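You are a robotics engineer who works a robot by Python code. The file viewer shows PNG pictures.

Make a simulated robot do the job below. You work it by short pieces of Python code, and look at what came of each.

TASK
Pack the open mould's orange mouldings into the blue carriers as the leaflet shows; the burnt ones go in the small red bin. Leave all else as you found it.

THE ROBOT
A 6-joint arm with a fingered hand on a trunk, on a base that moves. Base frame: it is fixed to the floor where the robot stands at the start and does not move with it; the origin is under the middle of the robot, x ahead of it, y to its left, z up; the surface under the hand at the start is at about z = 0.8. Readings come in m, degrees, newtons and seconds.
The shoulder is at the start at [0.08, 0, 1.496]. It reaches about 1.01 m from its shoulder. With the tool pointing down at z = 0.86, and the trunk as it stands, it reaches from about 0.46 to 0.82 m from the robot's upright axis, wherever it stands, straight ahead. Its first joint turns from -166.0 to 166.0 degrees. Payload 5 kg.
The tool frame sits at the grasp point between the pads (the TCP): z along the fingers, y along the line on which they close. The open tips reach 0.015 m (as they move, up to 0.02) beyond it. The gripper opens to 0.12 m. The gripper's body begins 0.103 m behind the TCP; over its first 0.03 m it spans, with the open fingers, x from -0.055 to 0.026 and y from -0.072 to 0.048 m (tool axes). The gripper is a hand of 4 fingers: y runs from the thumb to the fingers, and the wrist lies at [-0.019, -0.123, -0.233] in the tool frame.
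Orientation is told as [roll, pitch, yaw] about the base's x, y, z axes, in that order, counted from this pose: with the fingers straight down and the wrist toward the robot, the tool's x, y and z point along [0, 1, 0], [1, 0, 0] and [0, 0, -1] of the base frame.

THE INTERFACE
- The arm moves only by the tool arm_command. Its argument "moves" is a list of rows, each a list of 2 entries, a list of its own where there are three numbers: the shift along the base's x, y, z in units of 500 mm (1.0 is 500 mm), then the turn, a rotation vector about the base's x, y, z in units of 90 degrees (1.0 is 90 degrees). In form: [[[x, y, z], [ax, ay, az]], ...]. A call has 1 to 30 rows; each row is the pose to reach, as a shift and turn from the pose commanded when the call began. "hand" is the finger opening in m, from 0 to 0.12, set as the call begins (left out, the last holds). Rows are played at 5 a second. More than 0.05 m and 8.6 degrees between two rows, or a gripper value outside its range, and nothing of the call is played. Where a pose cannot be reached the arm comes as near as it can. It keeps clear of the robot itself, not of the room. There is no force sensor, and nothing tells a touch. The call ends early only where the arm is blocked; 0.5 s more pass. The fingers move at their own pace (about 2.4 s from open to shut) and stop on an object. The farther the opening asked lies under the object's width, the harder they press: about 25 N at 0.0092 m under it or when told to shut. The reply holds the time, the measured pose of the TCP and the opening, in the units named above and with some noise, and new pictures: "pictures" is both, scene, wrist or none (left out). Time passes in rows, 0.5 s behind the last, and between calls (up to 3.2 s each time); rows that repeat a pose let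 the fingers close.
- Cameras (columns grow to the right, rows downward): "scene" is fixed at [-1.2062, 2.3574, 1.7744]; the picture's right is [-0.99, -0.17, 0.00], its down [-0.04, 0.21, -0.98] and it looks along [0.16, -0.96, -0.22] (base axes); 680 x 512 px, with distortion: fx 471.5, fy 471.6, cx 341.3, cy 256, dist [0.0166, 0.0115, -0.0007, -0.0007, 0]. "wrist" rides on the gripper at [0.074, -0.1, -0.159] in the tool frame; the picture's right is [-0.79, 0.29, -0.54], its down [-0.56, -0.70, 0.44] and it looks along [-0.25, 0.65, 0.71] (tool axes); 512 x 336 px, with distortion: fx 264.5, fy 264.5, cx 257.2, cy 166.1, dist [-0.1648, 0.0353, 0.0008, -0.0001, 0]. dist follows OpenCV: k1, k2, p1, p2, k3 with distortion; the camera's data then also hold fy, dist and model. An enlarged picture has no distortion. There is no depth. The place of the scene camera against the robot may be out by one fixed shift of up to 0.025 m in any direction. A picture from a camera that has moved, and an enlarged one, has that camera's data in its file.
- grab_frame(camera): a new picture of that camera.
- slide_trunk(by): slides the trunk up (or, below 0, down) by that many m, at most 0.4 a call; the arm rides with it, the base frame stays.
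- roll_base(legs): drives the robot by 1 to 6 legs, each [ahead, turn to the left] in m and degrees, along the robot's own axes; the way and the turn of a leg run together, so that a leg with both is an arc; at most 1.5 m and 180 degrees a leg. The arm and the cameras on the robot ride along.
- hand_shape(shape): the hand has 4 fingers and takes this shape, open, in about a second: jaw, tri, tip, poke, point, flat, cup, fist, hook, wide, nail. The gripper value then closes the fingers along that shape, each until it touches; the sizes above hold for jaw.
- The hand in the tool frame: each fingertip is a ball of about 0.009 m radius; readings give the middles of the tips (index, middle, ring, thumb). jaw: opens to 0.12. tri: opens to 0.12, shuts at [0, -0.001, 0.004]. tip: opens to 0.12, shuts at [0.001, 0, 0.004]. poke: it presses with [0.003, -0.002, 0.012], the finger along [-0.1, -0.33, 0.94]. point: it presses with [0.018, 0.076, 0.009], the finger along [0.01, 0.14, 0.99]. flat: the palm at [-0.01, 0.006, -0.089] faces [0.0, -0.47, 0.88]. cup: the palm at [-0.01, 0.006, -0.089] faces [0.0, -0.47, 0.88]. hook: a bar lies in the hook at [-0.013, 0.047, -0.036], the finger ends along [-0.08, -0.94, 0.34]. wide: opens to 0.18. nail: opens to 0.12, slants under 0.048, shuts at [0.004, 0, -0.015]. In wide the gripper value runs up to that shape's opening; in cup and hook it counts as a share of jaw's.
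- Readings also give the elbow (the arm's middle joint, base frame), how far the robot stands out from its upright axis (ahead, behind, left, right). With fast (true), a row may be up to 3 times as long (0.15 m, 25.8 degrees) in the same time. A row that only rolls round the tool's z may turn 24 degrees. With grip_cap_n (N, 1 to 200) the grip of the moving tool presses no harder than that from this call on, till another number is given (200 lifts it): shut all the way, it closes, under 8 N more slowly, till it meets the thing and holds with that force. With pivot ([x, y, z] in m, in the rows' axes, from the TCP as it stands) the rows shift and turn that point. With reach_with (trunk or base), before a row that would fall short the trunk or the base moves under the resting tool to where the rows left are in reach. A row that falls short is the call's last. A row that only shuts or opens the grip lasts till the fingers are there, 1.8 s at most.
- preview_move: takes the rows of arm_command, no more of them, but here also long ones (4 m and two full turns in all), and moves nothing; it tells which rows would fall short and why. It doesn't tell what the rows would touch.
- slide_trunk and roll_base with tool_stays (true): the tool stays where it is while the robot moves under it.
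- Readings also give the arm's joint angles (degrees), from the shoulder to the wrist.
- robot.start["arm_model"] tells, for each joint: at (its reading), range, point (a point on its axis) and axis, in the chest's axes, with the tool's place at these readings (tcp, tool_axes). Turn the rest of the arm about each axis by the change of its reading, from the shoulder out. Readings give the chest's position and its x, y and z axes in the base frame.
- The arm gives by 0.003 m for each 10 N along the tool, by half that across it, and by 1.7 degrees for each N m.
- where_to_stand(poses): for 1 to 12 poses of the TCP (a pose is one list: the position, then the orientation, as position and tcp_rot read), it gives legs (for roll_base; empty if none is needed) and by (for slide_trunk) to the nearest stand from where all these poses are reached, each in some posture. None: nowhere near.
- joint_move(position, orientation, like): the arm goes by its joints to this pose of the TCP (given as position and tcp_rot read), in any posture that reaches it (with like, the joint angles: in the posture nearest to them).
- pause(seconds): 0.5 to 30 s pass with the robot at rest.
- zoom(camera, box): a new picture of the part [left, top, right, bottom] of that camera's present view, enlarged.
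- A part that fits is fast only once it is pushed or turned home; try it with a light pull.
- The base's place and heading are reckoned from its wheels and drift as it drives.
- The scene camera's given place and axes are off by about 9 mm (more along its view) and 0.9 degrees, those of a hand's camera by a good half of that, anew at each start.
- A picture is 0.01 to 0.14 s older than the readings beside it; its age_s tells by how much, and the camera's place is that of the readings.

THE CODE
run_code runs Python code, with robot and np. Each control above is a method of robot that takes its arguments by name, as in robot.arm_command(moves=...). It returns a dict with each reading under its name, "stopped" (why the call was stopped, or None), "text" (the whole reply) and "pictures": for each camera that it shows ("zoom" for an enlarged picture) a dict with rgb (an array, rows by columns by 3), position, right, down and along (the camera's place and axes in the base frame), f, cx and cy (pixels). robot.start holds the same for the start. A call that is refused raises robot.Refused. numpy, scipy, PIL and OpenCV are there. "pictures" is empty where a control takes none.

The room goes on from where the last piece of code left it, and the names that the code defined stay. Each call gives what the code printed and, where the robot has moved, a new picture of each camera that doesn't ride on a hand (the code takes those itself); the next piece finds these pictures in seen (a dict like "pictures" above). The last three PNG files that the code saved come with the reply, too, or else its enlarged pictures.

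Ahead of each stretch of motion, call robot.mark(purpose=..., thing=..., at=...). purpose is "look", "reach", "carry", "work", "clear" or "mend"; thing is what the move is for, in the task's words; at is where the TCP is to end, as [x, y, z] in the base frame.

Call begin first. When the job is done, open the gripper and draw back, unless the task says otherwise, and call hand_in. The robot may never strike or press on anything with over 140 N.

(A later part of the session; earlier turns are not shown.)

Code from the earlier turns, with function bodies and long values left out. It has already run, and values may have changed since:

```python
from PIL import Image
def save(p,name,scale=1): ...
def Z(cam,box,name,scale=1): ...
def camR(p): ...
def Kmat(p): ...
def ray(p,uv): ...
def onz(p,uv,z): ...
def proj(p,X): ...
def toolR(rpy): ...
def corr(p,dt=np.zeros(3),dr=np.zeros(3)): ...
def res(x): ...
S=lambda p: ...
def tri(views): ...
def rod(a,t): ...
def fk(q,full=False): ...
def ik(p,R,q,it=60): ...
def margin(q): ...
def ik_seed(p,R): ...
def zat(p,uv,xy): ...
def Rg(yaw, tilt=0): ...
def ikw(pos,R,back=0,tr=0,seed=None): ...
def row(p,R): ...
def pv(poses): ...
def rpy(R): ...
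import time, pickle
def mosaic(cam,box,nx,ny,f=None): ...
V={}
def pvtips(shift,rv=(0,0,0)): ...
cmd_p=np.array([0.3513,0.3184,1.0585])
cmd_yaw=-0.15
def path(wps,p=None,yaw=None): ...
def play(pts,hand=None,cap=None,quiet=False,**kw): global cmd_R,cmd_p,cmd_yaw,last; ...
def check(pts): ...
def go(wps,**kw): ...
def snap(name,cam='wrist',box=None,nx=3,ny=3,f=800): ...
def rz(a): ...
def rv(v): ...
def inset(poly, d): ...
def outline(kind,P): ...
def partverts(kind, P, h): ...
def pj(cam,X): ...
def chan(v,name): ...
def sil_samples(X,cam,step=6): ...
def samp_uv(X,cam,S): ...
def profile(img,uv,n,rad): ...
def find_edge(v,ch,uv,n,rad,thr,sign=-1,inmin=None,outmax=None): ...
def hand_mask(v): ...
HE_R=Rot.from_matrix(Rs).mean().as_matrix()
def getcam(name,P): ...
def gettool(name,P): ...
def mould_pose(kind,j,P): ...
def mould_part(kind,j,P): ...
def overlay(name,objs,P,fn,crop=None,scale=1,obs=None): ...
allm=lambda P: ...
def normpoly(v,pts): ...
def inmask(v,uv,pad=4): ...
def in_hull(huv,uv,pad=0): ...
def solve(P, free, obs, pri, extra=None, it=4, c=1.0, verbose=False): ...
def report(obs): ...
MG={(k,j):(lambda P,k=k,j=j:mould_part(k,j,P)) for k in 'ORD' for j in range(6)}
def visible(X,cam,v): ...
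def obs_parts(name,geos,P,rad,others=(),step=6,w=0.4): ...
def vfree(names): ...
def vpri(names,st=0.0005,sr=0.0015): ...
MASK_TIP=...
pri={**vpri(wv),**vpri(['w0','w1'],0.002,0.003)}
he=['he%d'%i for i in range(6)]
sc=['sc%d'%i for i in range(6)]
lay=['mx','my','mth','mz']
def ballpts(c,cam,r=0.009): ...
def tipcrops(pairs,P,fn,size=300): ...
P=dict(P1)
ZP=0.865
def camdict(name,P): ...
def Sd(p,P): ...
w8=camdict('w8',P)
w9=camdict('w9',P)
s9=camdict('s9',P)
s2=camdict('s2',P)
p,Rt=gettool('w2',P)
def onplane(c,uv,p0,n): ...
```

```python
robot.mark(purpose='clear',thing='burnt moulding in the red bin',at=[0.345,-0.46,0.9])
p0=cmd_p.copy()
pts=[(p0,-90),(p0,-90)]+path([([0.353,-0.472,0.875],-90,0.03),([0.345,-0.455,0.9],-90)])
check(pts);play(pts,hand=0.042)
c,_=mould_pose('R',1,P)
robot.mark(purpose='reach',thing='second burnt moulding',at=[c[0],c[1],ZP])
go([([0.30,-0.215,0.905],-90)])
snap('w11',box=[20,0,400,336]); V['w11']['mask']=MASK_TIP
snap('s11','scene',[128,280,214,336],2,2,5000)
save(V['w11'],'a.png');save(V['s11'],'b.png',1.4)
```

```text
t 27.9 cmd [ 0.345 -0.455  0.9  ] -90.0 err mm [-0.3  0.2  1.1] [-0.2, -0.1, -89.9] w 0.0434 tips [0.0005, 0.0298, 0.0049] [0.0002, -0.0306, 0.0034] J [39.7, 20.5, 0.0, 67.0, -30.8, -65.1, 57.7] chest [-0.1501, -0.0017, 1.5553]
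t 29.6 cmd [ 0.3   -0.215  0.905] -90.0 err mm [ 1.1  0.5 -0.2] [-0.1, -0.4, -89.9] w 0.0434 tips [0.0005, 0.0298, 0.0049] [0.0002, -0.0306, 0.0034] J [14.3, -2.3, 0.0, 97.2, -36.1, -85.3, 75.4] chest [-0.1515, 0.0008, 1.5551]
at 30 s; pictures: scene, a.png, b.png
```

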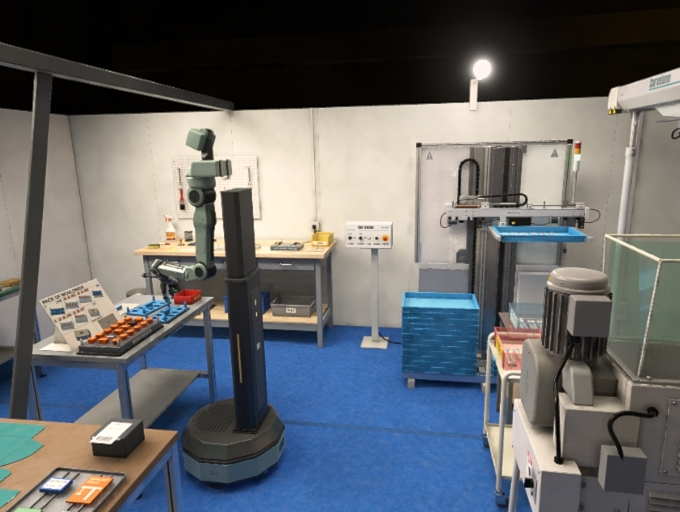

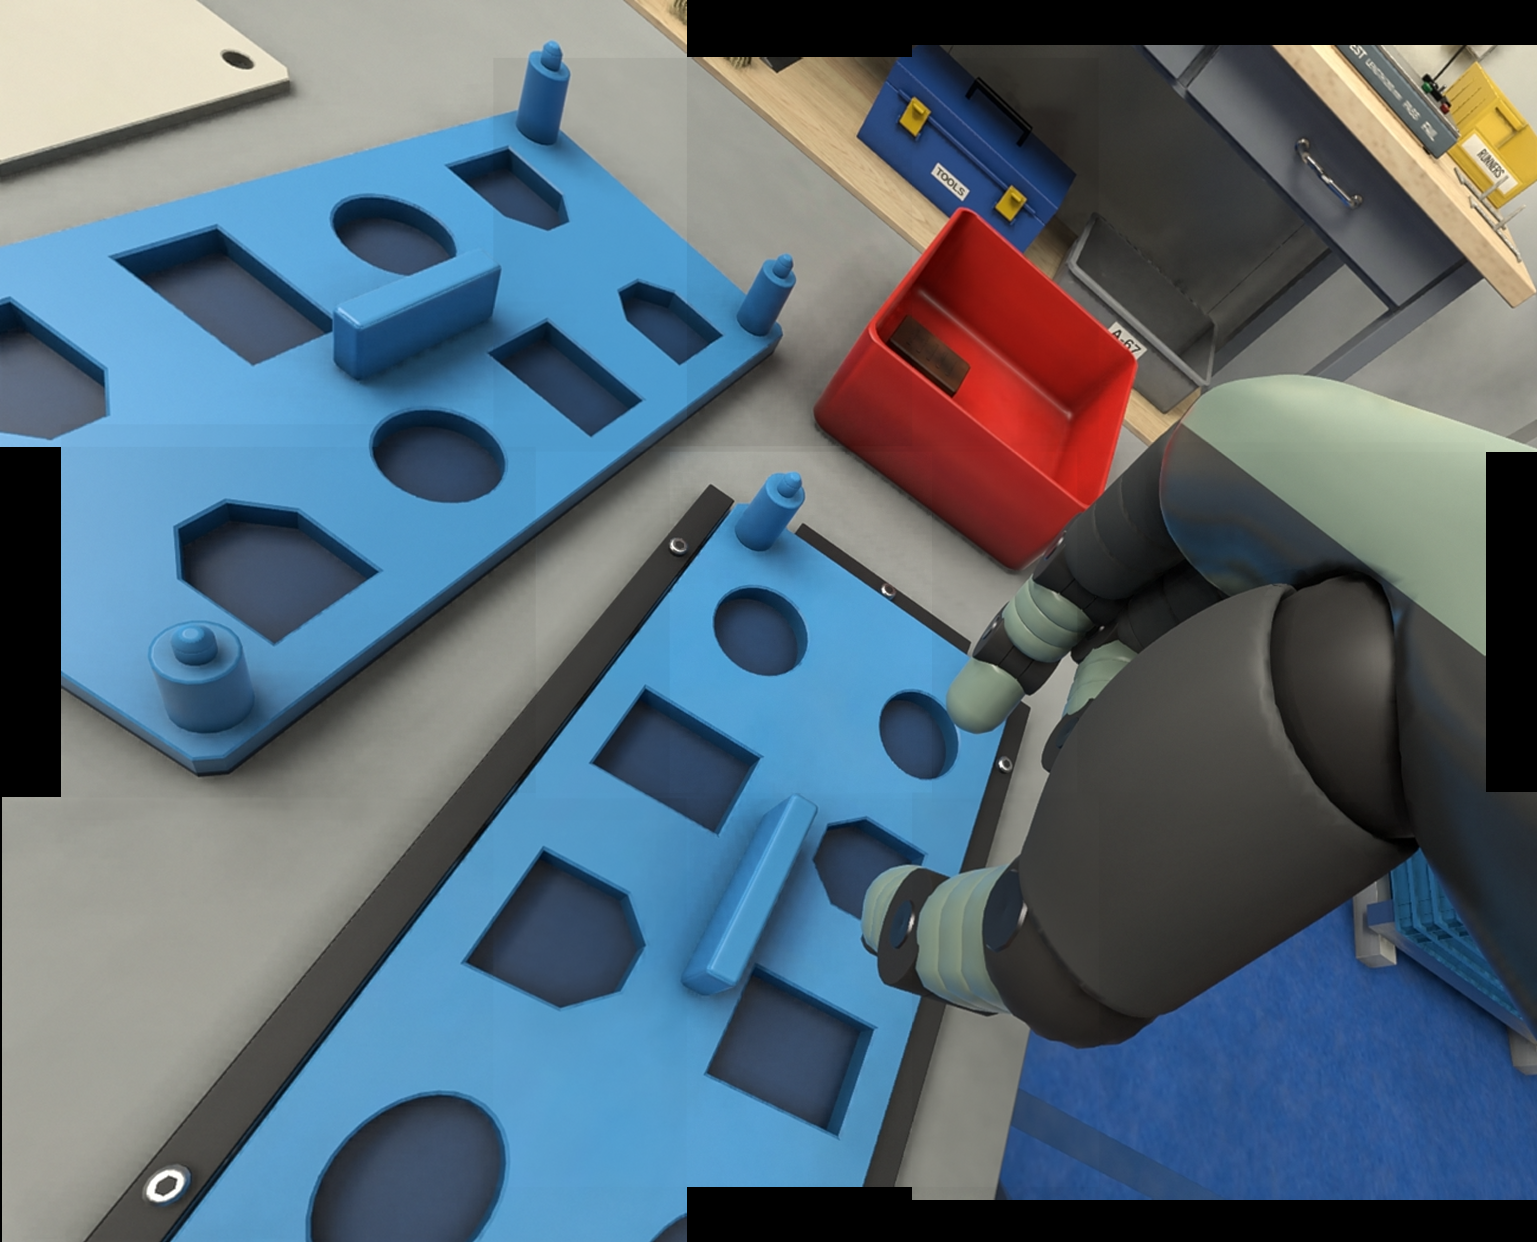

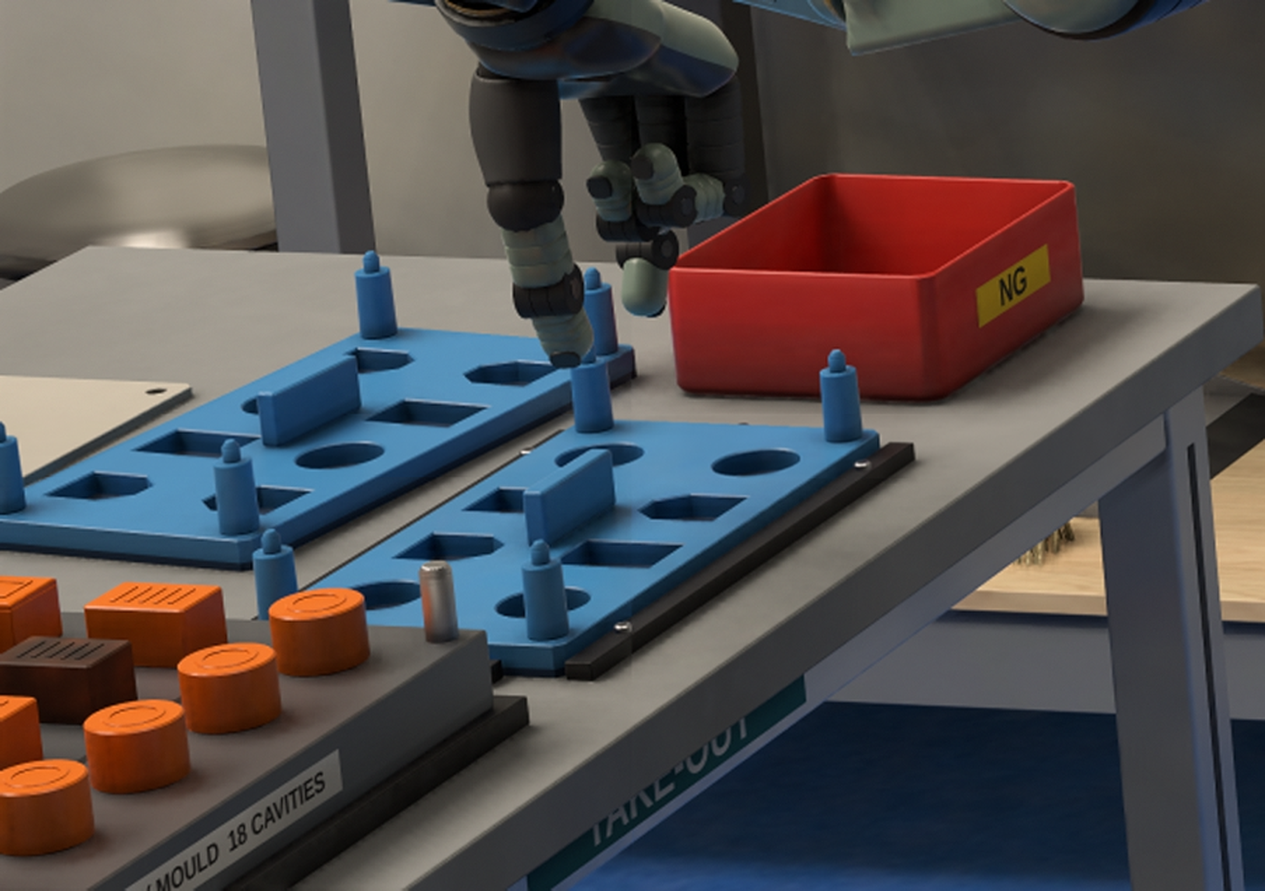

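```python
src3=r'''
# pockets: (row -1 front / +1 back, place 0..3 from the left (+y))
CK={1:{(-1,0):'O',(-1,1):'R',(-1,2):'D',(-1,3):'O',(1,0):'O',(1,1):'D',(1,2):'R',(1,3):'O'},
    2:{(-1,0):'D',(-1,1):'O',(-1,2):'R',(-1,3):'D',(1,0):'D',(1,1):'R',(1,2):'O',(1,3):'D'}}
def cframe(c,P):
    R=rz(P[c+'t'])@rv([P.get(c+'a',0),P.get(c+'b',0),0]); return np.array([P[c+'x'],P[c+'y'],P[c+'z']]),R
def pocket_pose(c,key,P):
    o,R=cframe(c,P); kind=CK[int(c[1])][key]
    off=P['cr']+(P.get('cD',0) if kind=='D' else 0)
    return o+R@np.array([key[0]*off,(1.5-key[1])*P['cp'],0]),R@rz(0 if key[0]<0 else np.pi),kind
def pocket_outline(kind,P):
    if kind=='R':
        l,w=0.021,0.014;o=np.array([[l,-w],[l,w],[-l,w],[-l,-w]])
    elif kind=='O': o=outline('O',dict(Or=0.017))
    else: o=outline('D',dict(Dl=0.036,Dw=0.030,Dn=P['pDn'],Ds=P['pDs']))
    return inset(o,-P['g'+kind])
def pocket_verts(c,key,P):
    o,R,kind=pocket_pose(c,key,P); q=pocket_outline(kind,P); n=len(q)
    return np.r_[np.c_[inset(q,-P['pc']),np.zeros(n)],np.c_[q,np.full(n,-P['pc'])],np.c_[q,np.full(n,-P['pd'])]]@R.T+o
A16=np.c_[np.cos(np.arange(24)*np.pi/12),np.sin(np.arange(24)*np.pi/12)]
def post_verts(c,s,P,pin=False):
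    o,R=cframe(c,P); ctr=np.array([s[0]*P['postx'],s[1]*P['posty']])
    ring=lambda r,z:np.c_[ctr+r*A16,np.full(24,z)]
    if not pin: X=np.r_[ring(P['postr'],0),ring(P['postr'],P['posth']-0.0005),ring(P['postr']-0.0005,P['posth'])]
    else:
        r=P['pinr'];h=P['posth']+P['pinh']
        X=np.r_[ring(r,P['posth']),ring(r,h-r*1.3),ring(r*0.75,h-0.5*r),ring(r*0.35,h)]
    return X@R.T+o
def handle_verts(c,P):
    o,R=cframe(c,P); return np.array([[a*P['hx'],b*P['hy'],z] for a in (-1,1) for b in (-1,1) for z in (0,P['hz'])])@R.T+o
def plate_verts(c,P):
    o,R=cframe(c,P); l,w,k=P['plx'],P['ply'],P['plc']
    q=np.array([[l,-w+k],[l,w-k],[l-k,w],[-l+k,w],[-l,w-k],[-l,-w+k],[-l+k,-w],[l-k,-w]])
    return np.r_[np.c_[q,np.zeros(8)],np.c_[q,np.full(8,-P['plt'])]]@R.T+o
SG=[(a,b) for a in (-1,1) for b in (-1,1)]
_G={}
def G(*key):
    if key not in _G:
        f={'pocket':pocket_verts,'post':post_verts,'pin':lambda c,s,P:post_verts(c,s,P,True),'handle':handle_verts,'plate':plate_verts}[key[0]]
        _G[key]=lambda P,f=f,a=key[1:]:f(*a,P)
    return _G[key]
def occluders(c,P): return [post_verts(c,s,P) for s in SG]+[post_verts(c,s,P,True) for s in SG]+[handle_verts(c,P)]
def pocket_samples(X,cam,step):
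    n=len(X)//3;uv=pj(cam,X);S=[];ctr=uv[:n].mean(0)
    for i in range(n):
        j=(i+1)%n;best=None
        for off in (0,n):
            a,b=i+off,j+off;d=uv[b]-uv[a];L=np.linalg.norm(d);nn=np.array([d[1],-d[0]])/(L+1e-9)
            dist=(uv[a]-ctr)@nn
            if dist<0: a,b,dist=b,a,-dist
            if best is None or dist<best[0]: best=(dist,a,b,L)
        _,a,b,L=best
        if n>10:
            m=max(1,int(L/step)); S+=[(a,b,(k+.5)/m) for k in range(m)]
        elif L>8:
            m=max(1,int(L/step)); S+=[(a,b,t) for t in (np.arange(m)+.5)/m if 3<t*L<L-3]
    S=np.array(S).reshape(-1,3); return S[:,0].astype(int),S[:,1].astype(int),S[:,2]
def obs_pockets(name,c,P,rad,others=(),skip=(),step=6,w=0.4):
    v=V[name];cam=getcam(name,P);out=[]
    OH=[pj(cam,X) for X in list(others)+occluders(c,P) if visible(X,cam,v)]
    for key in CK[int(c[1])]:
        if key in skip: continue
        g=G('pocket',c,key);X=g(P)
        if not visible(X,cam,v): continue
        S=pocket_samples(X,cam,step)
        if len(S[0])<3: continue
        uv,n=samp_uv(X,cam,S)
        e,ok=find_edge(v,'lum',uv,n,rad,0.05,+1)
        ok&=~inmask(v,e)
        _,b=profile(chan(v,'bl'),e,n,3); ok&=np.nan_to_num(b).min(1)>0.04
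        for h in OH: ok&=~in_hull(h,uv,4)
        if ok.sum()>2: out.append(dict(view=name,geo=g,S=tuple(s[ok] for s in S),e=e[ok],w=w,key=key))
    return out
def carrier_lines(c,P):
    L=[]
    for key in CK[int(c[1])]:
        X=pocket_verts(c,key,P);n=len(X)//3;L+=[(X[n:2*n],False)]
    return L+[(X,True) for X in occluders(c,P)]+[(plate_verts(c,P),True)]
'''
exec(src3)
w11=camdict('w11',P)
a=tri([(w8,[673,665]),(w11,[461,963])]);b=tri([(w8,[745,551]),(w11,[589,763])]);print(a,b)
zc1=a[0][2]
print(onz(w11,[[760,630],[918,734],[408,1185],[589,763],[645,685],[763,757],[719,834],[704,1074],[878,1028],[839,1138]],zc1))
print(onz(w11,[[438,455],[393,236],[487,353],[548,319],[643,399],[591,437],[107,257],[216,225],[253,365]],zc1))
print('posts',onz(w8,[[516,866],[852,405],[862,1038],[1038,546],[501,472],[181,227],[843,243]],zc1))
print('plate',onz(w8,[[461,893],[864,1090],[487,514],[118,222],[835,383]],zc1))
print('handle',onz(w11,[[683,982],[704,996],[723,992],[358,380],[335,367],[493,313]],zc1))
```

```text
(array([ 0.3708, -0.1515,  0.8203]), [array([-0.9, -0.6]), array([1.4, 0.7])]) (array([ 0.3735, -0.2097,  0.8199]), [array([-1.4, -1. ]), array([1.9, 1.1])])
[[ 0.3528 -0.281   0.8203]
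 [ 0.2821 -0.2809  0.8203]
 [ 0.3534 -0.1104  0.8203]
 [ 0.3741 -0.2096  0.8203]
 [ 0.3741 -0.2398  0.8203]
 [ 0.33   -0.2398  0.8203]
 [ 0.3305 -0.2104  0.8203]
 [ 0.3029 -0.1525  0.8203]
 [ 0.2585 -0.1829  0.8203]
 [ 0.259  -0.1527  0.8203]]
[[ 0.4653 -0.2697  0.8203]
 [ 0.5292 -0.3335  0.8203]
 [ 0.4811 -0.3145  0.8203]
 [ 0.4783 -0.3442  0.8203]
 [ 0.4356 -0.3392  0.8203]
 [ 0.4385 -0.3099  0.8203]
 [ 0.5592 -0.2655  0.8203]
 [ 0.5557 -0.2956  0.8203]
 [ 0.5155 -0.2614  0.8203]]
posts [[ 0.374  -0.0738  0.8203]
 [ 0.3717 -0.3184  0.8203]
 [ 0.2579 -0.0758  0.8203]
 [ 0.2553 -0.3195  0.8203]
 [ 0.4526 -0.1787  0.8203]
 [ 0.5667 -0.1898  0.8203]
 [ 0.4249 -0.4226  0.8203]]
plate [[ 0.3814 -0.0619  0.8203]
 [ 0.2515 -0.0631  0.8203]
 [ 0.4458 -0.1622  0.8203]
 [ 0.575  -0.1787  0.8203]
 [ 0.3839 -0.3236  0.8203]]
handle [[ 0.3195 -0.1698  0.8203]
 [ 0.3123 -0.1691  0.8203]
 [ 0.3079 -0.1722  0.8203]
 [ 0.4965 -0.2767  0.8203]
 [ 0.5032 -0.2761  0.8203]
 [ 0.4906 -0.3311  0.8203]]
at 30 s; pictures: none, as the robot has not moved
```

```python
P.update(c1x=0.3165,c1y=-0.196,c1z=0.8203,c1t=0.0,c2x=0.497,c2y=-0.301,c2z=0.8203,c2t=-0.105,cp=0.0575,cr=0.0355,cD=0.,gO=0.001,gR=0.001,gD=0.001,pDn=0.012,pDs=0.011,pc=0.0008,pd=0.008,
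  postx=0.058,posty=0.122,postr=0.0075,posth=0.028,pinr=0.0033,pinh=0.010,hx=0.004,hy=0.029,hz=0.022,plx=0.068,ply=0.132,plc=0.004,plt=0.012)
MASK_HELD=normpoly(V['w8'],[(826,812),(862,730),(910,692),(940,705),(965,665),(1030,575),(1160,440),(1210,380),(1300,370),(1700,460),(1700,1300),(1530,1040),(1410,850),(1150,1000),(1090,1020),(1000,985),(895,935),(876,870),(880,848)])
for k in ('w8','w9','w10'): V[k]['mask']=MASK_HELD
cv_=['w8','w9','w10','w11']
pri.update(vpri(cv_+['w5','w6','w7'],0.0007,0.002)); pri.update(pc=(0.0008,0.0003),pDn=(0.012,0.001),pDs=(0.011,0.001))
cl=['c1x','c1y','c1z','c1t','c2x','c2y','c2z','c2t','cp','cr']; cs=['cD','gO','gR','gD','pDn','pDs','pc']
P1=dict(P)
for rad,c,fr in [(12,4,cl),(8,2,cl+vfree(cv_)),(4,1,cl+cs+vfree(cv_)),(3,0.8,cl+cs+vfree(cv_))]:
    obs=sum([obs_pockets(n,cc,P1,rad) for n in cv_ for cc in ('c1','c2')],[])
    P1,sd=solve(P1,fr,obs,pri,c=c,it=3); print(rad); report(obs)
show=lambda P,sd,ks:print({k:(round(float(P[k])*1000,2),round(float(sd.get(k,0))*1000,2)) for k in ks})
show(P1,sd,cl+cs)
for n in cv_: print(n,np.array([P1['%s_%d'%(n,i)] for i in range(6)])*1000)
for n,fn in (('w8','a.png'),('w11','b.png')): overlay(n,carrier_lines('c1',P1)+carrier_lines('c2',P1),P1,fn,crop=(0,0,1150,1240),obs=np.concatenate([o['e'] for o in obs if o['view']==n]))
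overlay('s9',carrier_lines('c1',P1)+carrier_lines('c2',P1),P1,'c.png',crop=(0,150,700,520),scale=2)
```

```text
12
   w8 n 652 med 1.14 mean -0.8 in1.5 0.61
   w9 n 88 med 4.16 mean -0.79 in1.5 0.16
   w10 n 56 med 0.31 mean -0.49 in1.5 0.64
   w11 n 843 med 1.22 mean -1.06 in1.5 0.64
8
   w8 n 652 med 0.28 mean -0.23 in1.5 0.99
   w9 n 98 med 0.19 mean -0.05 in1.5 0.9
   w10 n 62 med 0.25 mean 0.06 in1.5 0.87
   w11 n 857 med 0.23 mean -0.15 in1.5 0.99
4
   w8 n 645 med 0.22 mean -0.15 in1.5 1.0
   w9 n 180 med 0.56 mean 0.39 in1.5 0.98
   w10 n 80 med 0.07 mean -0.07 in1.5 0.95
   w11 n 847 med 0.21 mean -0.02 in1.5 0.99
3
   w8 n 645 med 0.22 mean -0.12 in1.5 1.0
   w9 n 237 med 0.14 mean 0.06 in1.5 1.0
   w10 n 153 med 0.09 mean 0.04 in1.5 1.0
   w11 n 844 med 0.18 mean 0.0 in1.5 1.0
{'c1x': (315.14, 0.41), 'c1y': (-198.38, 0.37), 'c1z': (816.39, 0.77), 'c1t': (-0.77, 1.3), 'c2x': (498.35, 0.46), 'c2y': (-307.08, 0.47), 'c2z': (816.79, 0.77), 'c2t': (-111.65, 1.24), 'cp': (58.07, 0.14), 'cr': (36.04, 0.1), 'cD': (-0.01, 0.07), 'gO': (0.8, 0.06), 'gR': (0.75, 0.06), 'gD': (0.75, 0.05), 'pDn': (11.96, 0.21), 'pDs': (11.02, 0.13), 'pc': (0.88, 0.29)}
w8 [0.1668 0.046  0.738  3.0514 1.5709 0.6834]
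w9 [-0.3196  0.6597 -0.3269  1.0175  1.3014  0.3026]
w10 [ 0.7331 -0.1829 -0.1786 -0.1291  0.0565 -0.5379]
w11 [-0.5803 -0.5229 -0.2324 -4.8622 -0.2259 -1.346 ]
at 30 s; pictures: a.png, b.png, c.png
```

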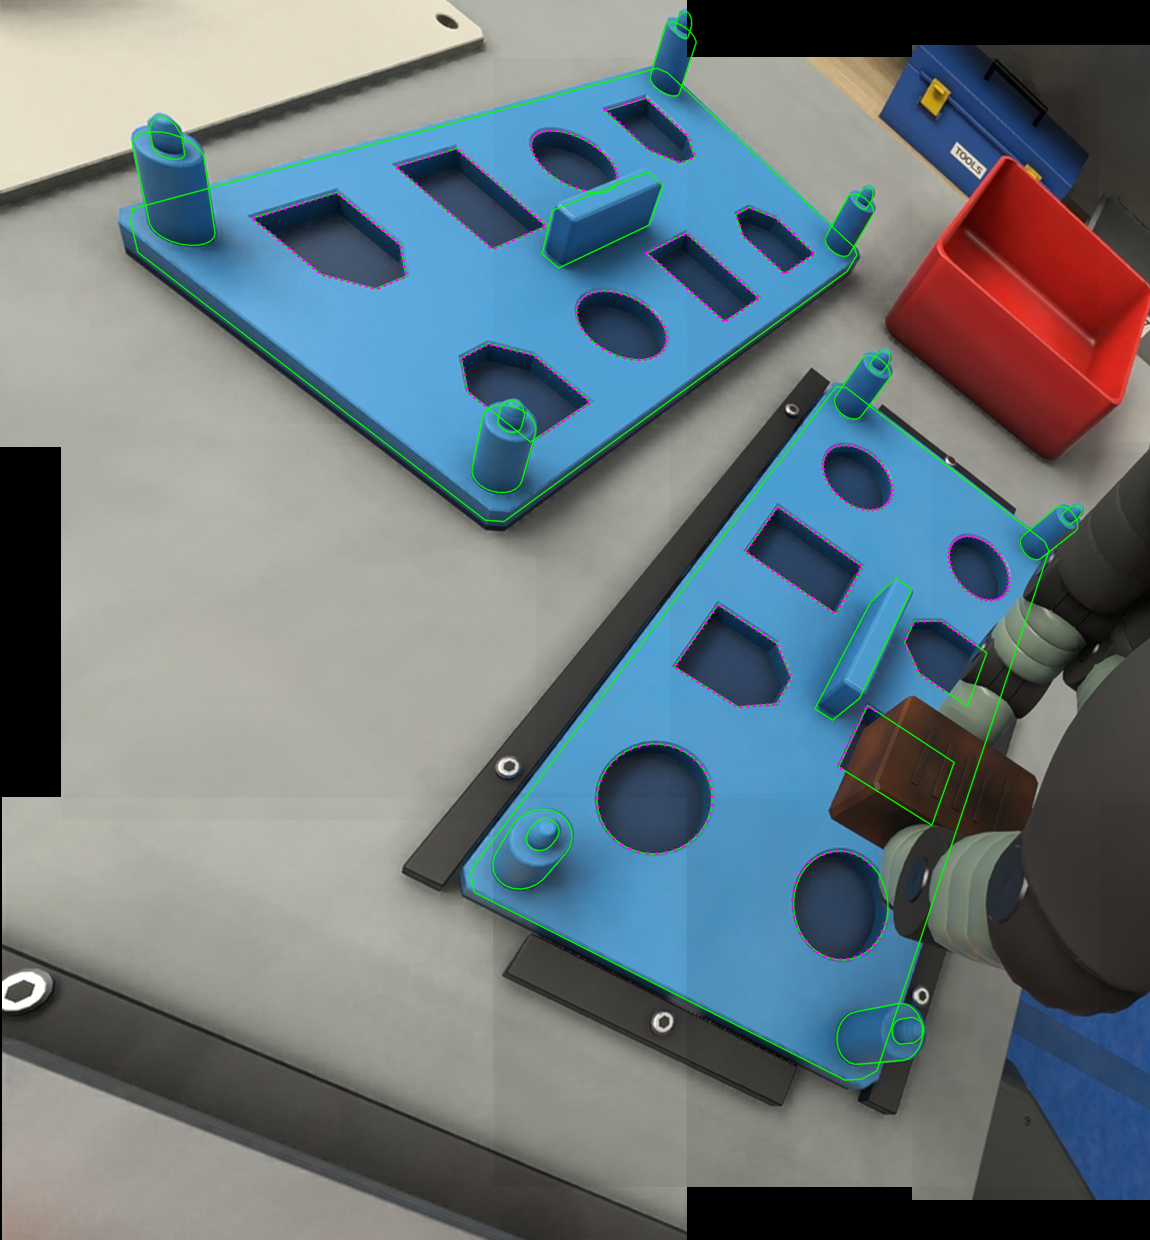

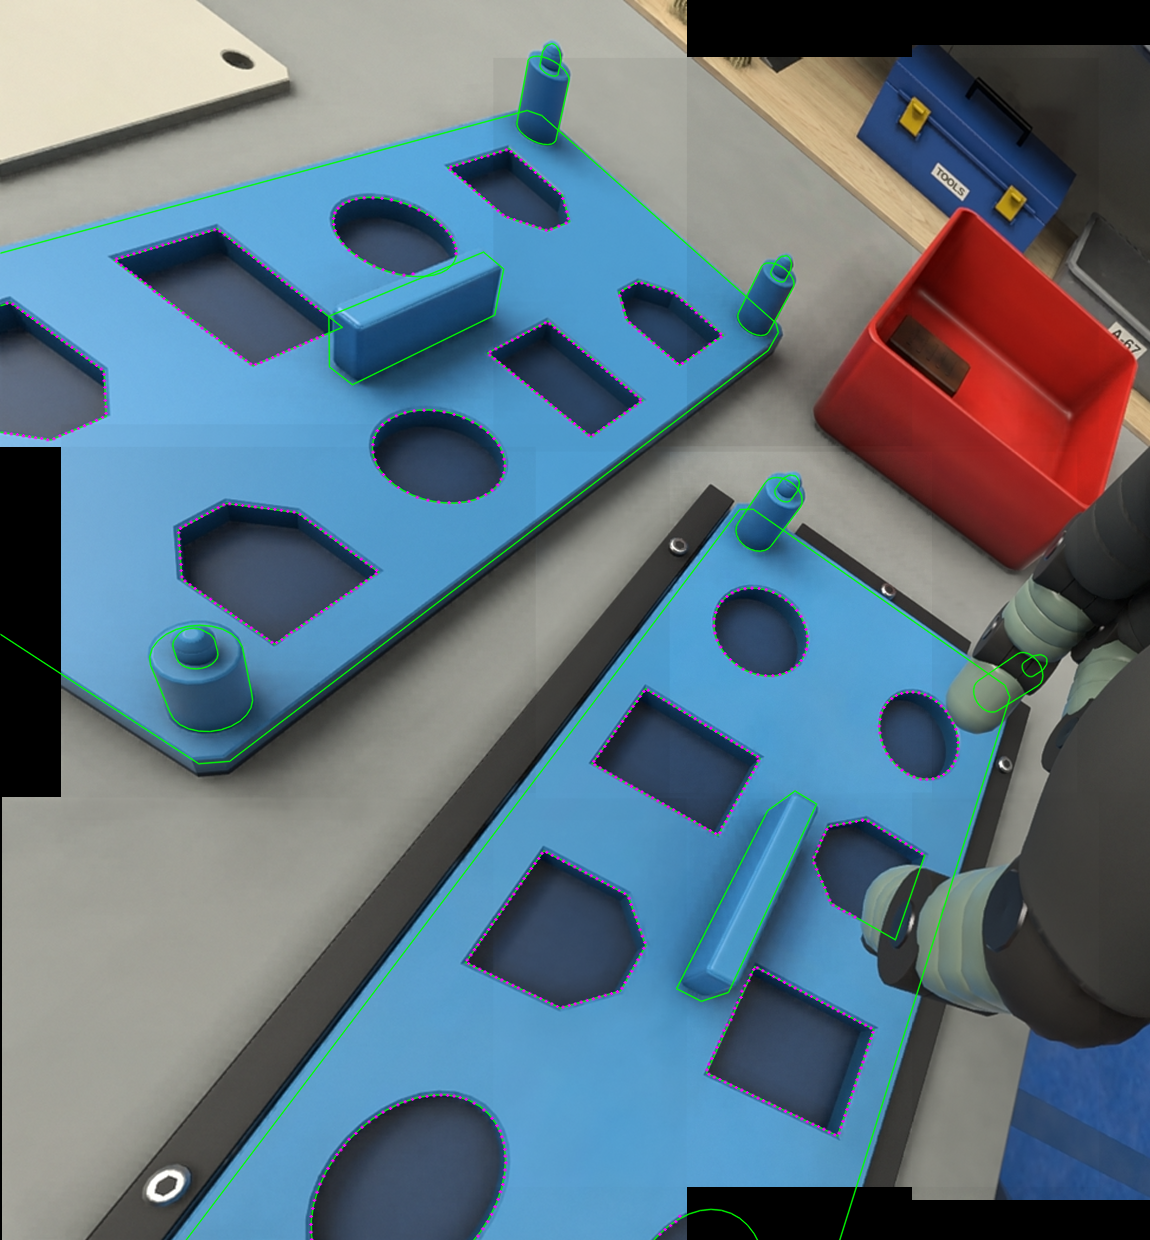

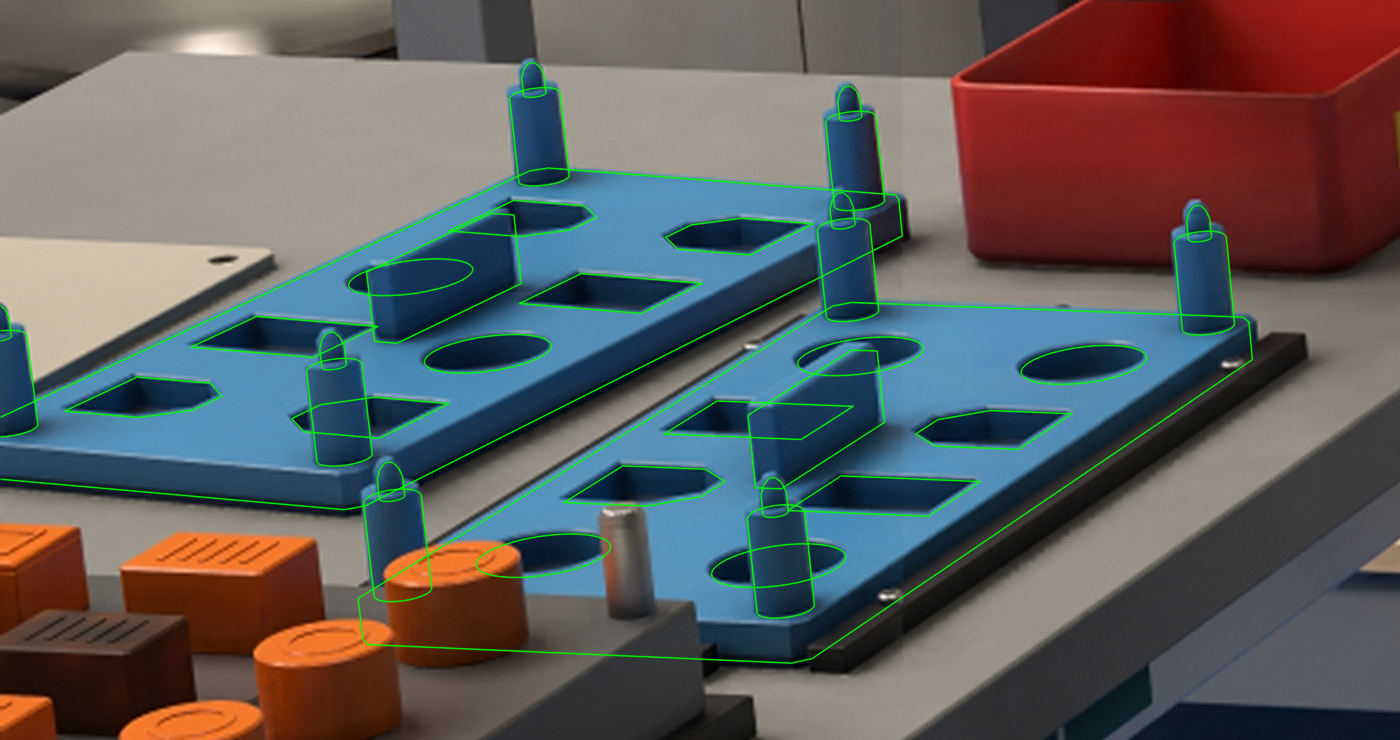

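```python
def gettool(name,P):
    v=V[name];p,y=v['cmd']; d=np.array([P.get('%s_%d'%(name,i),0.) for i in range(6)])
    if '_Rt' not in v: v['_Rt']=camR(v)@HE_R.T if v['cam']=='wrist' else toolR(v['read']['tcp_rot'])
    return p+d[:3],rv(d[3:])@v['_Rt']
def obs_sil(name,g,P,rad,ch='lum',thr=0.03,others=(),step=5,w=0.3,sign=0):
    v=V[name];cam=getcam(name,P);X=g(P)
    if not visible(X,cam,v): return []
    S=sil_samples(X,cam,step);uv,n=samp_uv(X,cam,S)
    e1,ok1=find_edge(v,ch,uv,n,rad,thr,+1);e2,ok2=find_edge(v,ch,uv,n,rad,thr,-1)
    if sign>0: ok2[:]=False
    if sign<0: ok1[:]=False
    use1=ok1&(~ok2|(np.linalg.norm(e1-uv,axis=1)<np.linalg.norm(e2-uv,axis=1)))
    e=np.where(use1[:,None],e1,e2);ok=(ok1|ok2)&~inmask(v,e)
    for Xo in others:
        if visible(Xo,cam,v): ok&=~in_hull(pj(cam,Xo),uv,2)
    return [dict(view=name,geo=g,S=tuple(s[ok] for s in S),e=e[ok],w=w)] if ok.sum()>2 else []
def obs_posts(name,c,P,rad,others=()):
    out=[]
    for s in SG:
        out+=obs_sil(name,G('post',c,s),P,rad,others=[post_verts(c,s,P,True)]+list(others),sign=1)
        out+=obs_sil(name,G('pin',c,s),P,rad,others=list(others),step=3)
    return out
P1.update(cp=0.058,cr=0.036,cD=0,pDn=0.012,pDs=0.011,plx=0.070,ply=0.134,hy=0.028)
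for k in list(P1):
    if '_' in k: P1[k]=0.
mv=['w0','w1','w2','w3','w4','w5']; V['w0']['_Rt']=camR(V['w0'])@HE_R.T
pri.update(vpri(mv+cv_,0.0006,0.0015)); pri.update(vpri(['w0','w1'],0.002,0.0015))
MG2={k:g for k,g in MG.items()}
ps=['postx','posty','postr','posth','pinr','pinh']
cl=['c1x','c1y','c1z','c1t','c2x','c2y','c2z','c2t']
t=time.time()
for rad,c,fr in [(7,2,vfree(mv+cv_)),(4,1,vfree(mv+cv_)+lay+cl+he+sc),(3,0.8,vfree(mv+cv_)+lay+cl+he+sc+ps+['gO','gR','gD','pc']),(2.5,0.8,vfree(mv+cv_)+lay+cl+he+sc+ps+['gO','gR','gD','pc'])]:
    obs=sum([obs_parts(n,MG,P1,rad) for n in mv+['s2']],[])
    obs+=sum([obs_pockets(n,cc,P1,rad) for n in cv_+['w2'] for cc in ('c1','c2')],[])
    obs+=sum([obs_pockets('s9',cc,P1,min(rad,3),others=[X for X,_ in allm(P1)]) for cc in ('c1','c2')],[])
    if rad<4: obs+=sum([obs_posts(n,cc,P1,rad) for n in cv_ for cc in ('c1','c2')],[])
    P1,sd=solve(P1,fr,obs,pri,c=c,it=2); print(rad,time.time()-t)
report(obs);show(P1,sd,lay+cl+he+sc+ps+['gO','gR','gD','pc'])
for n in mv+cv_: print(n,np.array([P1['%s_%d'%(n,i)] for i in range(6)])*1000,np.round((np.array(V[n]['read']['position'])-V[n]['cmd'][0])*1000,1))
def floors(c,P):
    return [(X[2*len(X)//3:],False) for X in [pocket_verts(c,k,P) for k in CK[1]]]
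overlay('w11',floors('c2',P1)+carrier_lines('c2',P1)[8:],P1,'a.png',crop=(90,180,660,790),scale=2)
overlay('s9',carrier_lines('c1',P1)+carrier_lines('c2',P1),P1,'b.png',crop=(0,150,700,520),scale=2)
```

```text
7 17.922123908996582
4 33.69107365608215
3 56.94331240653992
2.5 82.78315496444702
   w0 n 106 med 0.14 mean 0.11 in1.5 1.0
   w1 n 373 med 0.2 mean -0.11 in1.5 1.0
   w2 n 514 med 0.22 mean -0.13 in1.5 1.0
   w3 n 428 med 0.17 mean -0.04 in1.5 1.0
   w4 n 689 med 0.2 mean 0.09 in1.5 1.0
   w5 n 651 med 0.26 mean 0.13 in1.5 1.0
   s2 n 270 med 0.28 mean -0.09 in1.5 0.99
   w8 n 1066 med 0.26 mean -0.06 in1.5 0.99
   w9 n 424 med 0.17 mean -0.01 in1.5 0.96
   w10 n 210 med 0.15 mean 0.12 in1.5 0.92
   w11 n 1107 med 0.2 mean 0.01 in1.5 0.99
   s9 n 382 med 0.24 mean -0.16 in1.5 1.0
{'mx': (351.0, 0.46), 'my': (188.05, 0.5), 'mth': (-1.17, 1.12), 'mz': (870.92, 3.93), 'c1x': (315.08, 0.57), 'c1y': (-198.73, 0.57), 'c1z': (816.4, 3.93), 'c1t': (-1.83, 1.33), 'c2x': (497.93, 0.59), 'c2y': (-307.57, 0.66), 'c2z': (816.46, 3.94), 'c2t': (-112.58, 1.27), 'he0': (1.67, 0.52), 'he1': (3.07, 0.55), 'he2': (0.07, 3.92), 'he3': (-0.25, 0.79), 'he4': (-4.79, 0.74), 'he5': (3.15, 1.15), 'sc0': (-3.52, 5.07), 'sc1': (-5.75, 2.98), 'sc2': (-3.96, 5.16), 'sc3': (3.35, 0.86), 'sc4': (-19.14, 1.23), 'sc5': (-5.76, 1.33), 'postx': (57.96, 0.07), 'posty': (121.93, 0.08), 'postr': (7.66, 0.06), 'posth': (30.01, 0.25), 'pinr': (3.44, 0.07), 'pinh': (9.34, 0.33), 'gO': (0.77, 0.04), 'gR': (0.72, 0.03), 'gD': (0.73, 0.03), 'pc': (0.86, 0.16)}
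w0 [-0.9543 -1.3217 -0.2589 -0.1701  0.0922 -0.266 ] [-0.5  0.   0. ]
w1 [-1.2857 -0.1223  0.7472 -0.4932  0.082   1.0496] [-1.8  0.1  0.7]
w2 [ 0.0655 -0.0272 -0.1624  0.2648  0.2512  0.8918] [-0.3  0.4  0.4]
w3 [ 0.4198  0.2539  0.082   0.8668 -0.6762 -0.3735] [1.5 0.7 0.2]
w4 [ 0.0632  0.1869 -0.2594 -0.2981 -0.076   0.2456] [ 1.2  0.4 -1.5]
w5 [-0.4323 -0.1565  0.0266 -0.8819  0.5898 -1.7238] [-0.3 -1.4  1. ]
w8 [ 0.5056 -0.2036  0.9641  1.782  -0.2568  0.084 ] [ 0.9 -0.4  1. ]
w9 [-0.3074  0.6599 -0.1571  0.5189  0.3476  0.6794] [0.3 0.6 0.9]
w10 [ 0.3594 -0.036  -0.2027 -0.0734  0.2186  0.2642] [0.8 0.1 0.7]
w11 [-0.4692 -0.5423 -0.3315 -1.551   0.0658 -1.0143] [ 1.1  0.5 -0.2]
at 30 s; pictures: a.png, b.png
```

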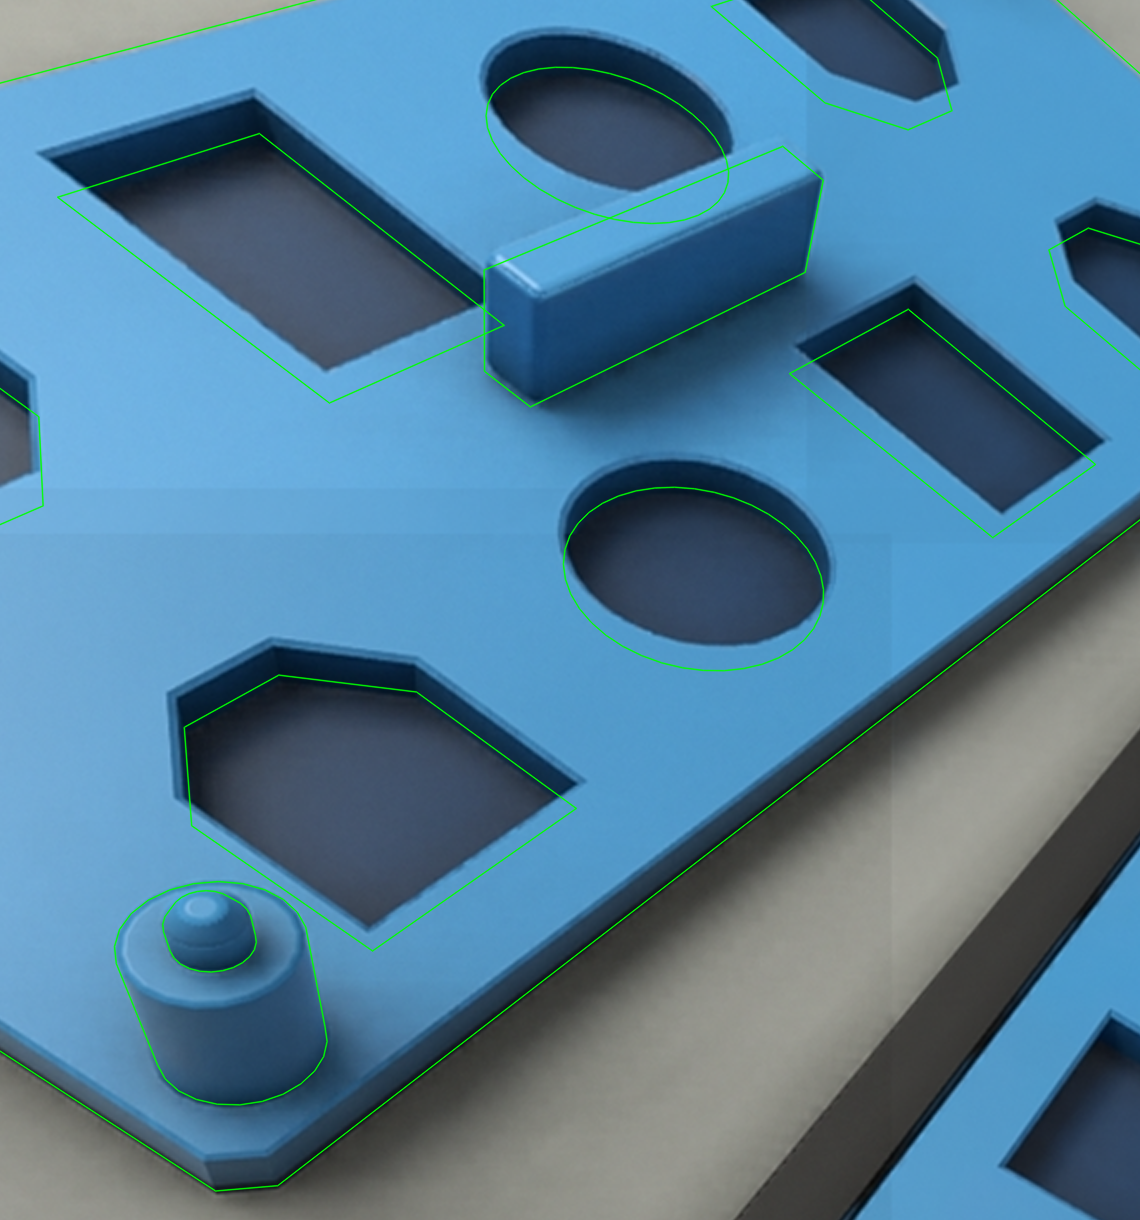

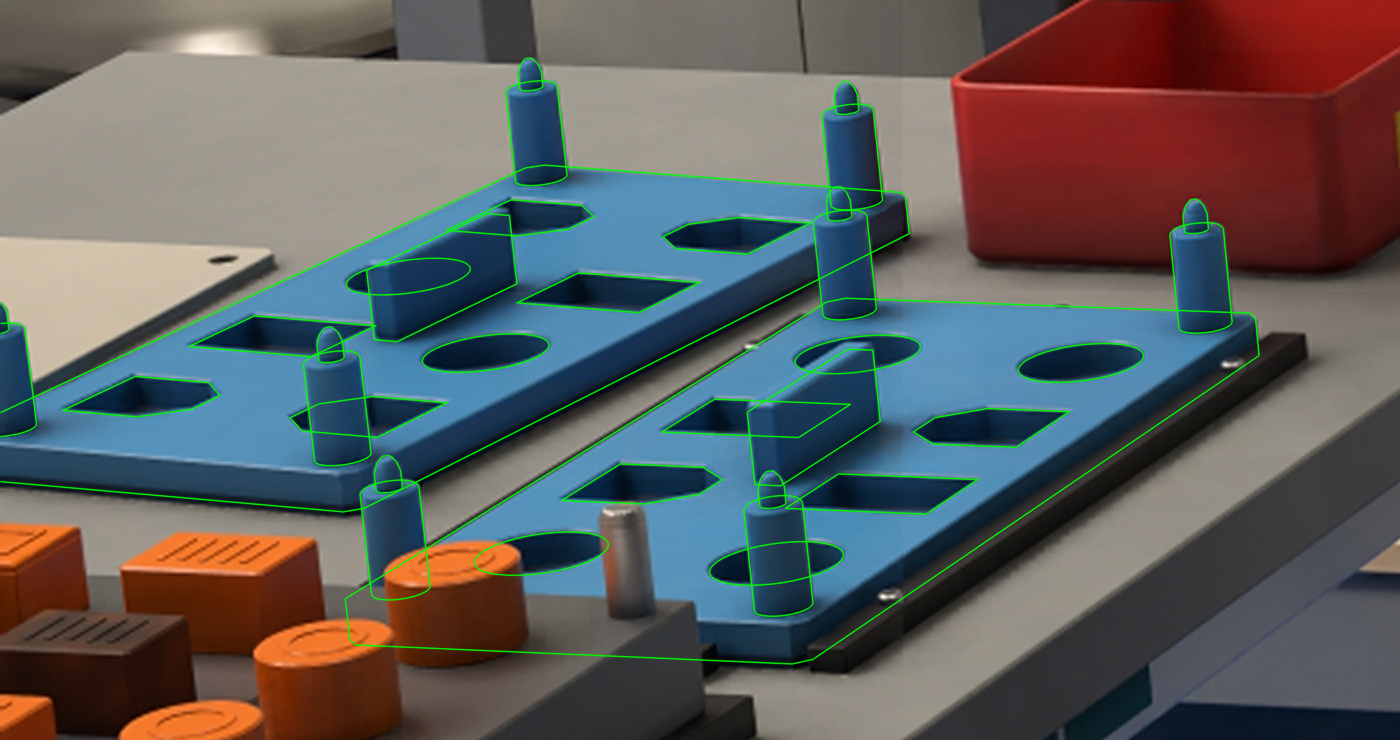

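```python
P=dict(P1);P.update(hz=0.024,postx=0.058,posty=0.122)
ZP=0.868
c,_=mould_pose('R',1,P);print(c)
go([([c[0]-0.004,c[1]-0.03,0.905],-90),([c[0],c[1],0.893],-90),([c[0],c[1],ZP],-90,0.013)])
play([(cmd_p.copy(),cmd_yaw)],hand=0.015,cap=15)
snap('w12'); V['w12']['mask']=MASK_TIP; snap('s12','scene',[100,305,150,345],1,1,6000)
overlay('w12',allm(P),P,'a.png',crop=(400,250,1000,800),scale=1.6);save(V['s12'],'b.png',1.5)
```

```text
[0.3509 0.0981 0.8709]
t 32.0 cmd [0.3509 0.0981 0.868 ] -90.0 err mm [ 0.3 -0.2  1.4] [-0.2, -0.1, -89.9] w 0.0434 tips [0.0005, 0.0298, 0.0049] [0.0002, -0.0306, 0.0034] J [-28.8, 12.2, 0.0, 73.7, -32.9, -103.5, 115.8] chest [-0.1522, 0.0014, 1.5547]
t 33.3 cmd [0.3509 0.0981 0.868 ] -90.0 err mm [ 0.5 -0.8  1.4] [-0.2, -0.1, -89.8] w 0.026 tips [0.002, 0.0204, 0.0041] [0.0004, -0.0218, 0.0027] J [-28.8, 12.2, 0.0, 73.6, -32.9, -103.4, 115.8] chest [-0.1526, 0.001, 1.5547]
at 33 s; pictures: scene, a.png, b.png
```

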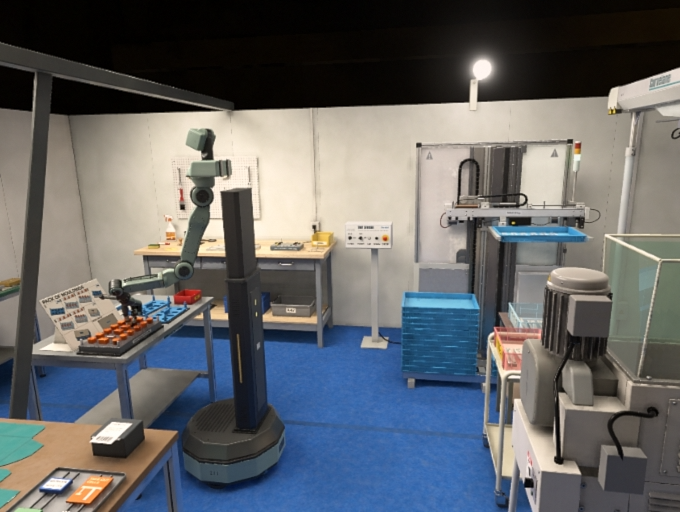

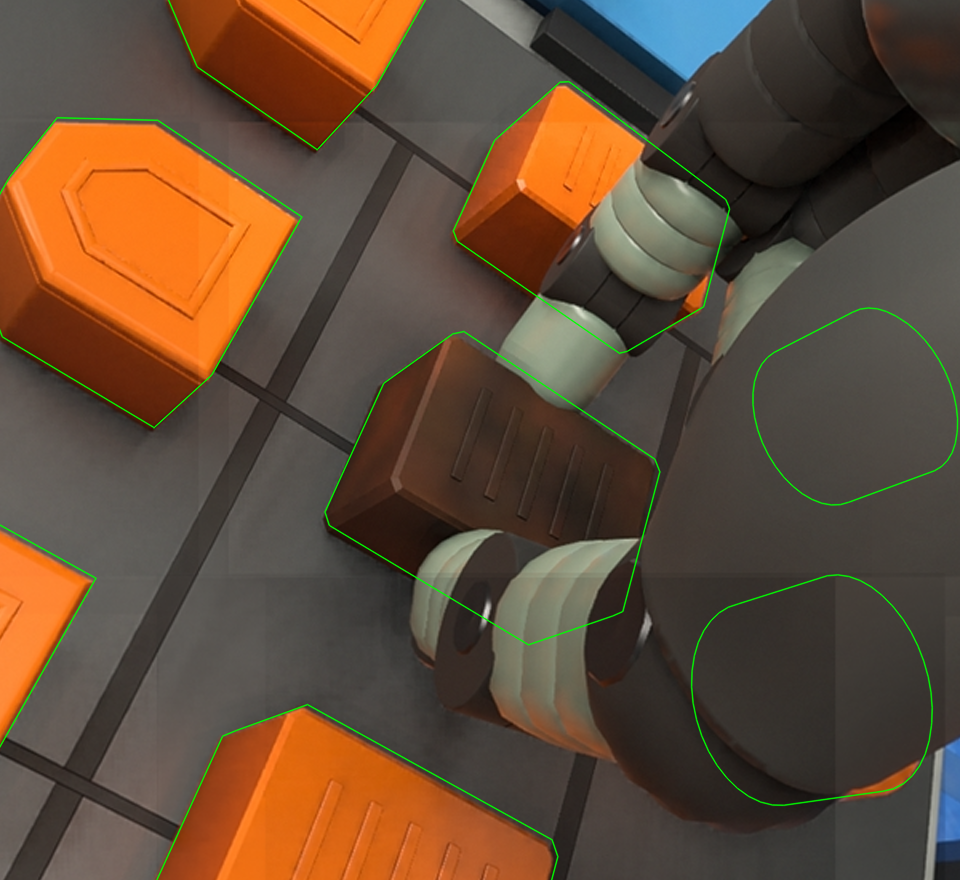

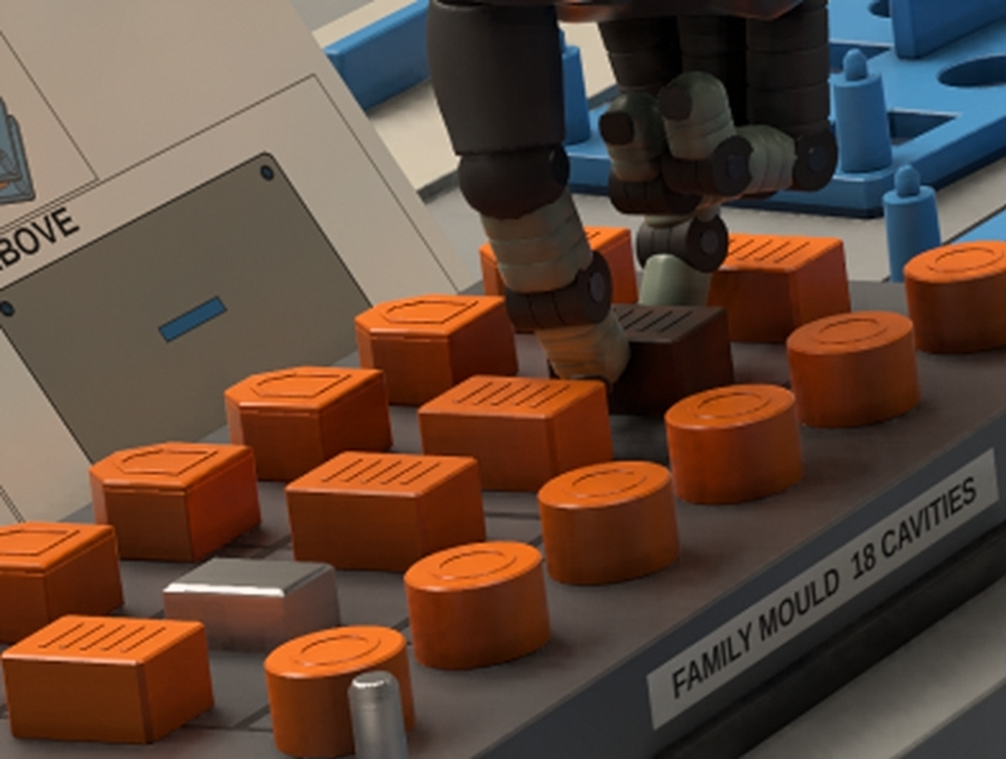

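```python
robot.mark(purpose='carry',thing='second burnt moulding to the small red bin',at=[0.307,-0.466,0.835])
go([([c[0],c[1],ZP+0.018],-90,0.009),([c[0],c[1],0.903],-90),([c[0]-0.002,c[1]-0.03,0.912],-90),([0.309,-0.44,0.912],-90),([0.307,-0.464,0.895],-90),([0.307,-0.466,0.836],-90,0.02)])
snap('w13'); V['w13']['mask']=MASK_TIP; snap('s13','scene',[150,270,214,320],1,1,5000)
a=V['w12']['rgb'][350:750,520:920];b=V['w13']['rgb'][350:750,520:920]
g=lambda x:np.clip(255*(x/255.)**0.6,0,255).astype(np.uint8)
Image.fromarray(np.hstack([g(a),g(b),g(a//2+b//2)])).resize((1800,600),Image.LANCZOS).save('a.png');save(V['s13'],'b.png',1.3)
```

```text
t 37.8 cmd [ 0.307 -0.466  0.836] -90.0 err mm [ 1.2 -0.9  0.4] [-0.2, 0.0, -89.8] w 0.0256 tips [0.002, 0.0204, 0.0041] [0.0007, -0.0219, 0.0033] J [43.4, 19.8, 0.0, 57.0, -32.7, -54.2, 60.4] chest [-0.1512, -0.0011, 1.5549]
at 38 s; pictures: scene, a.png, b.png
```

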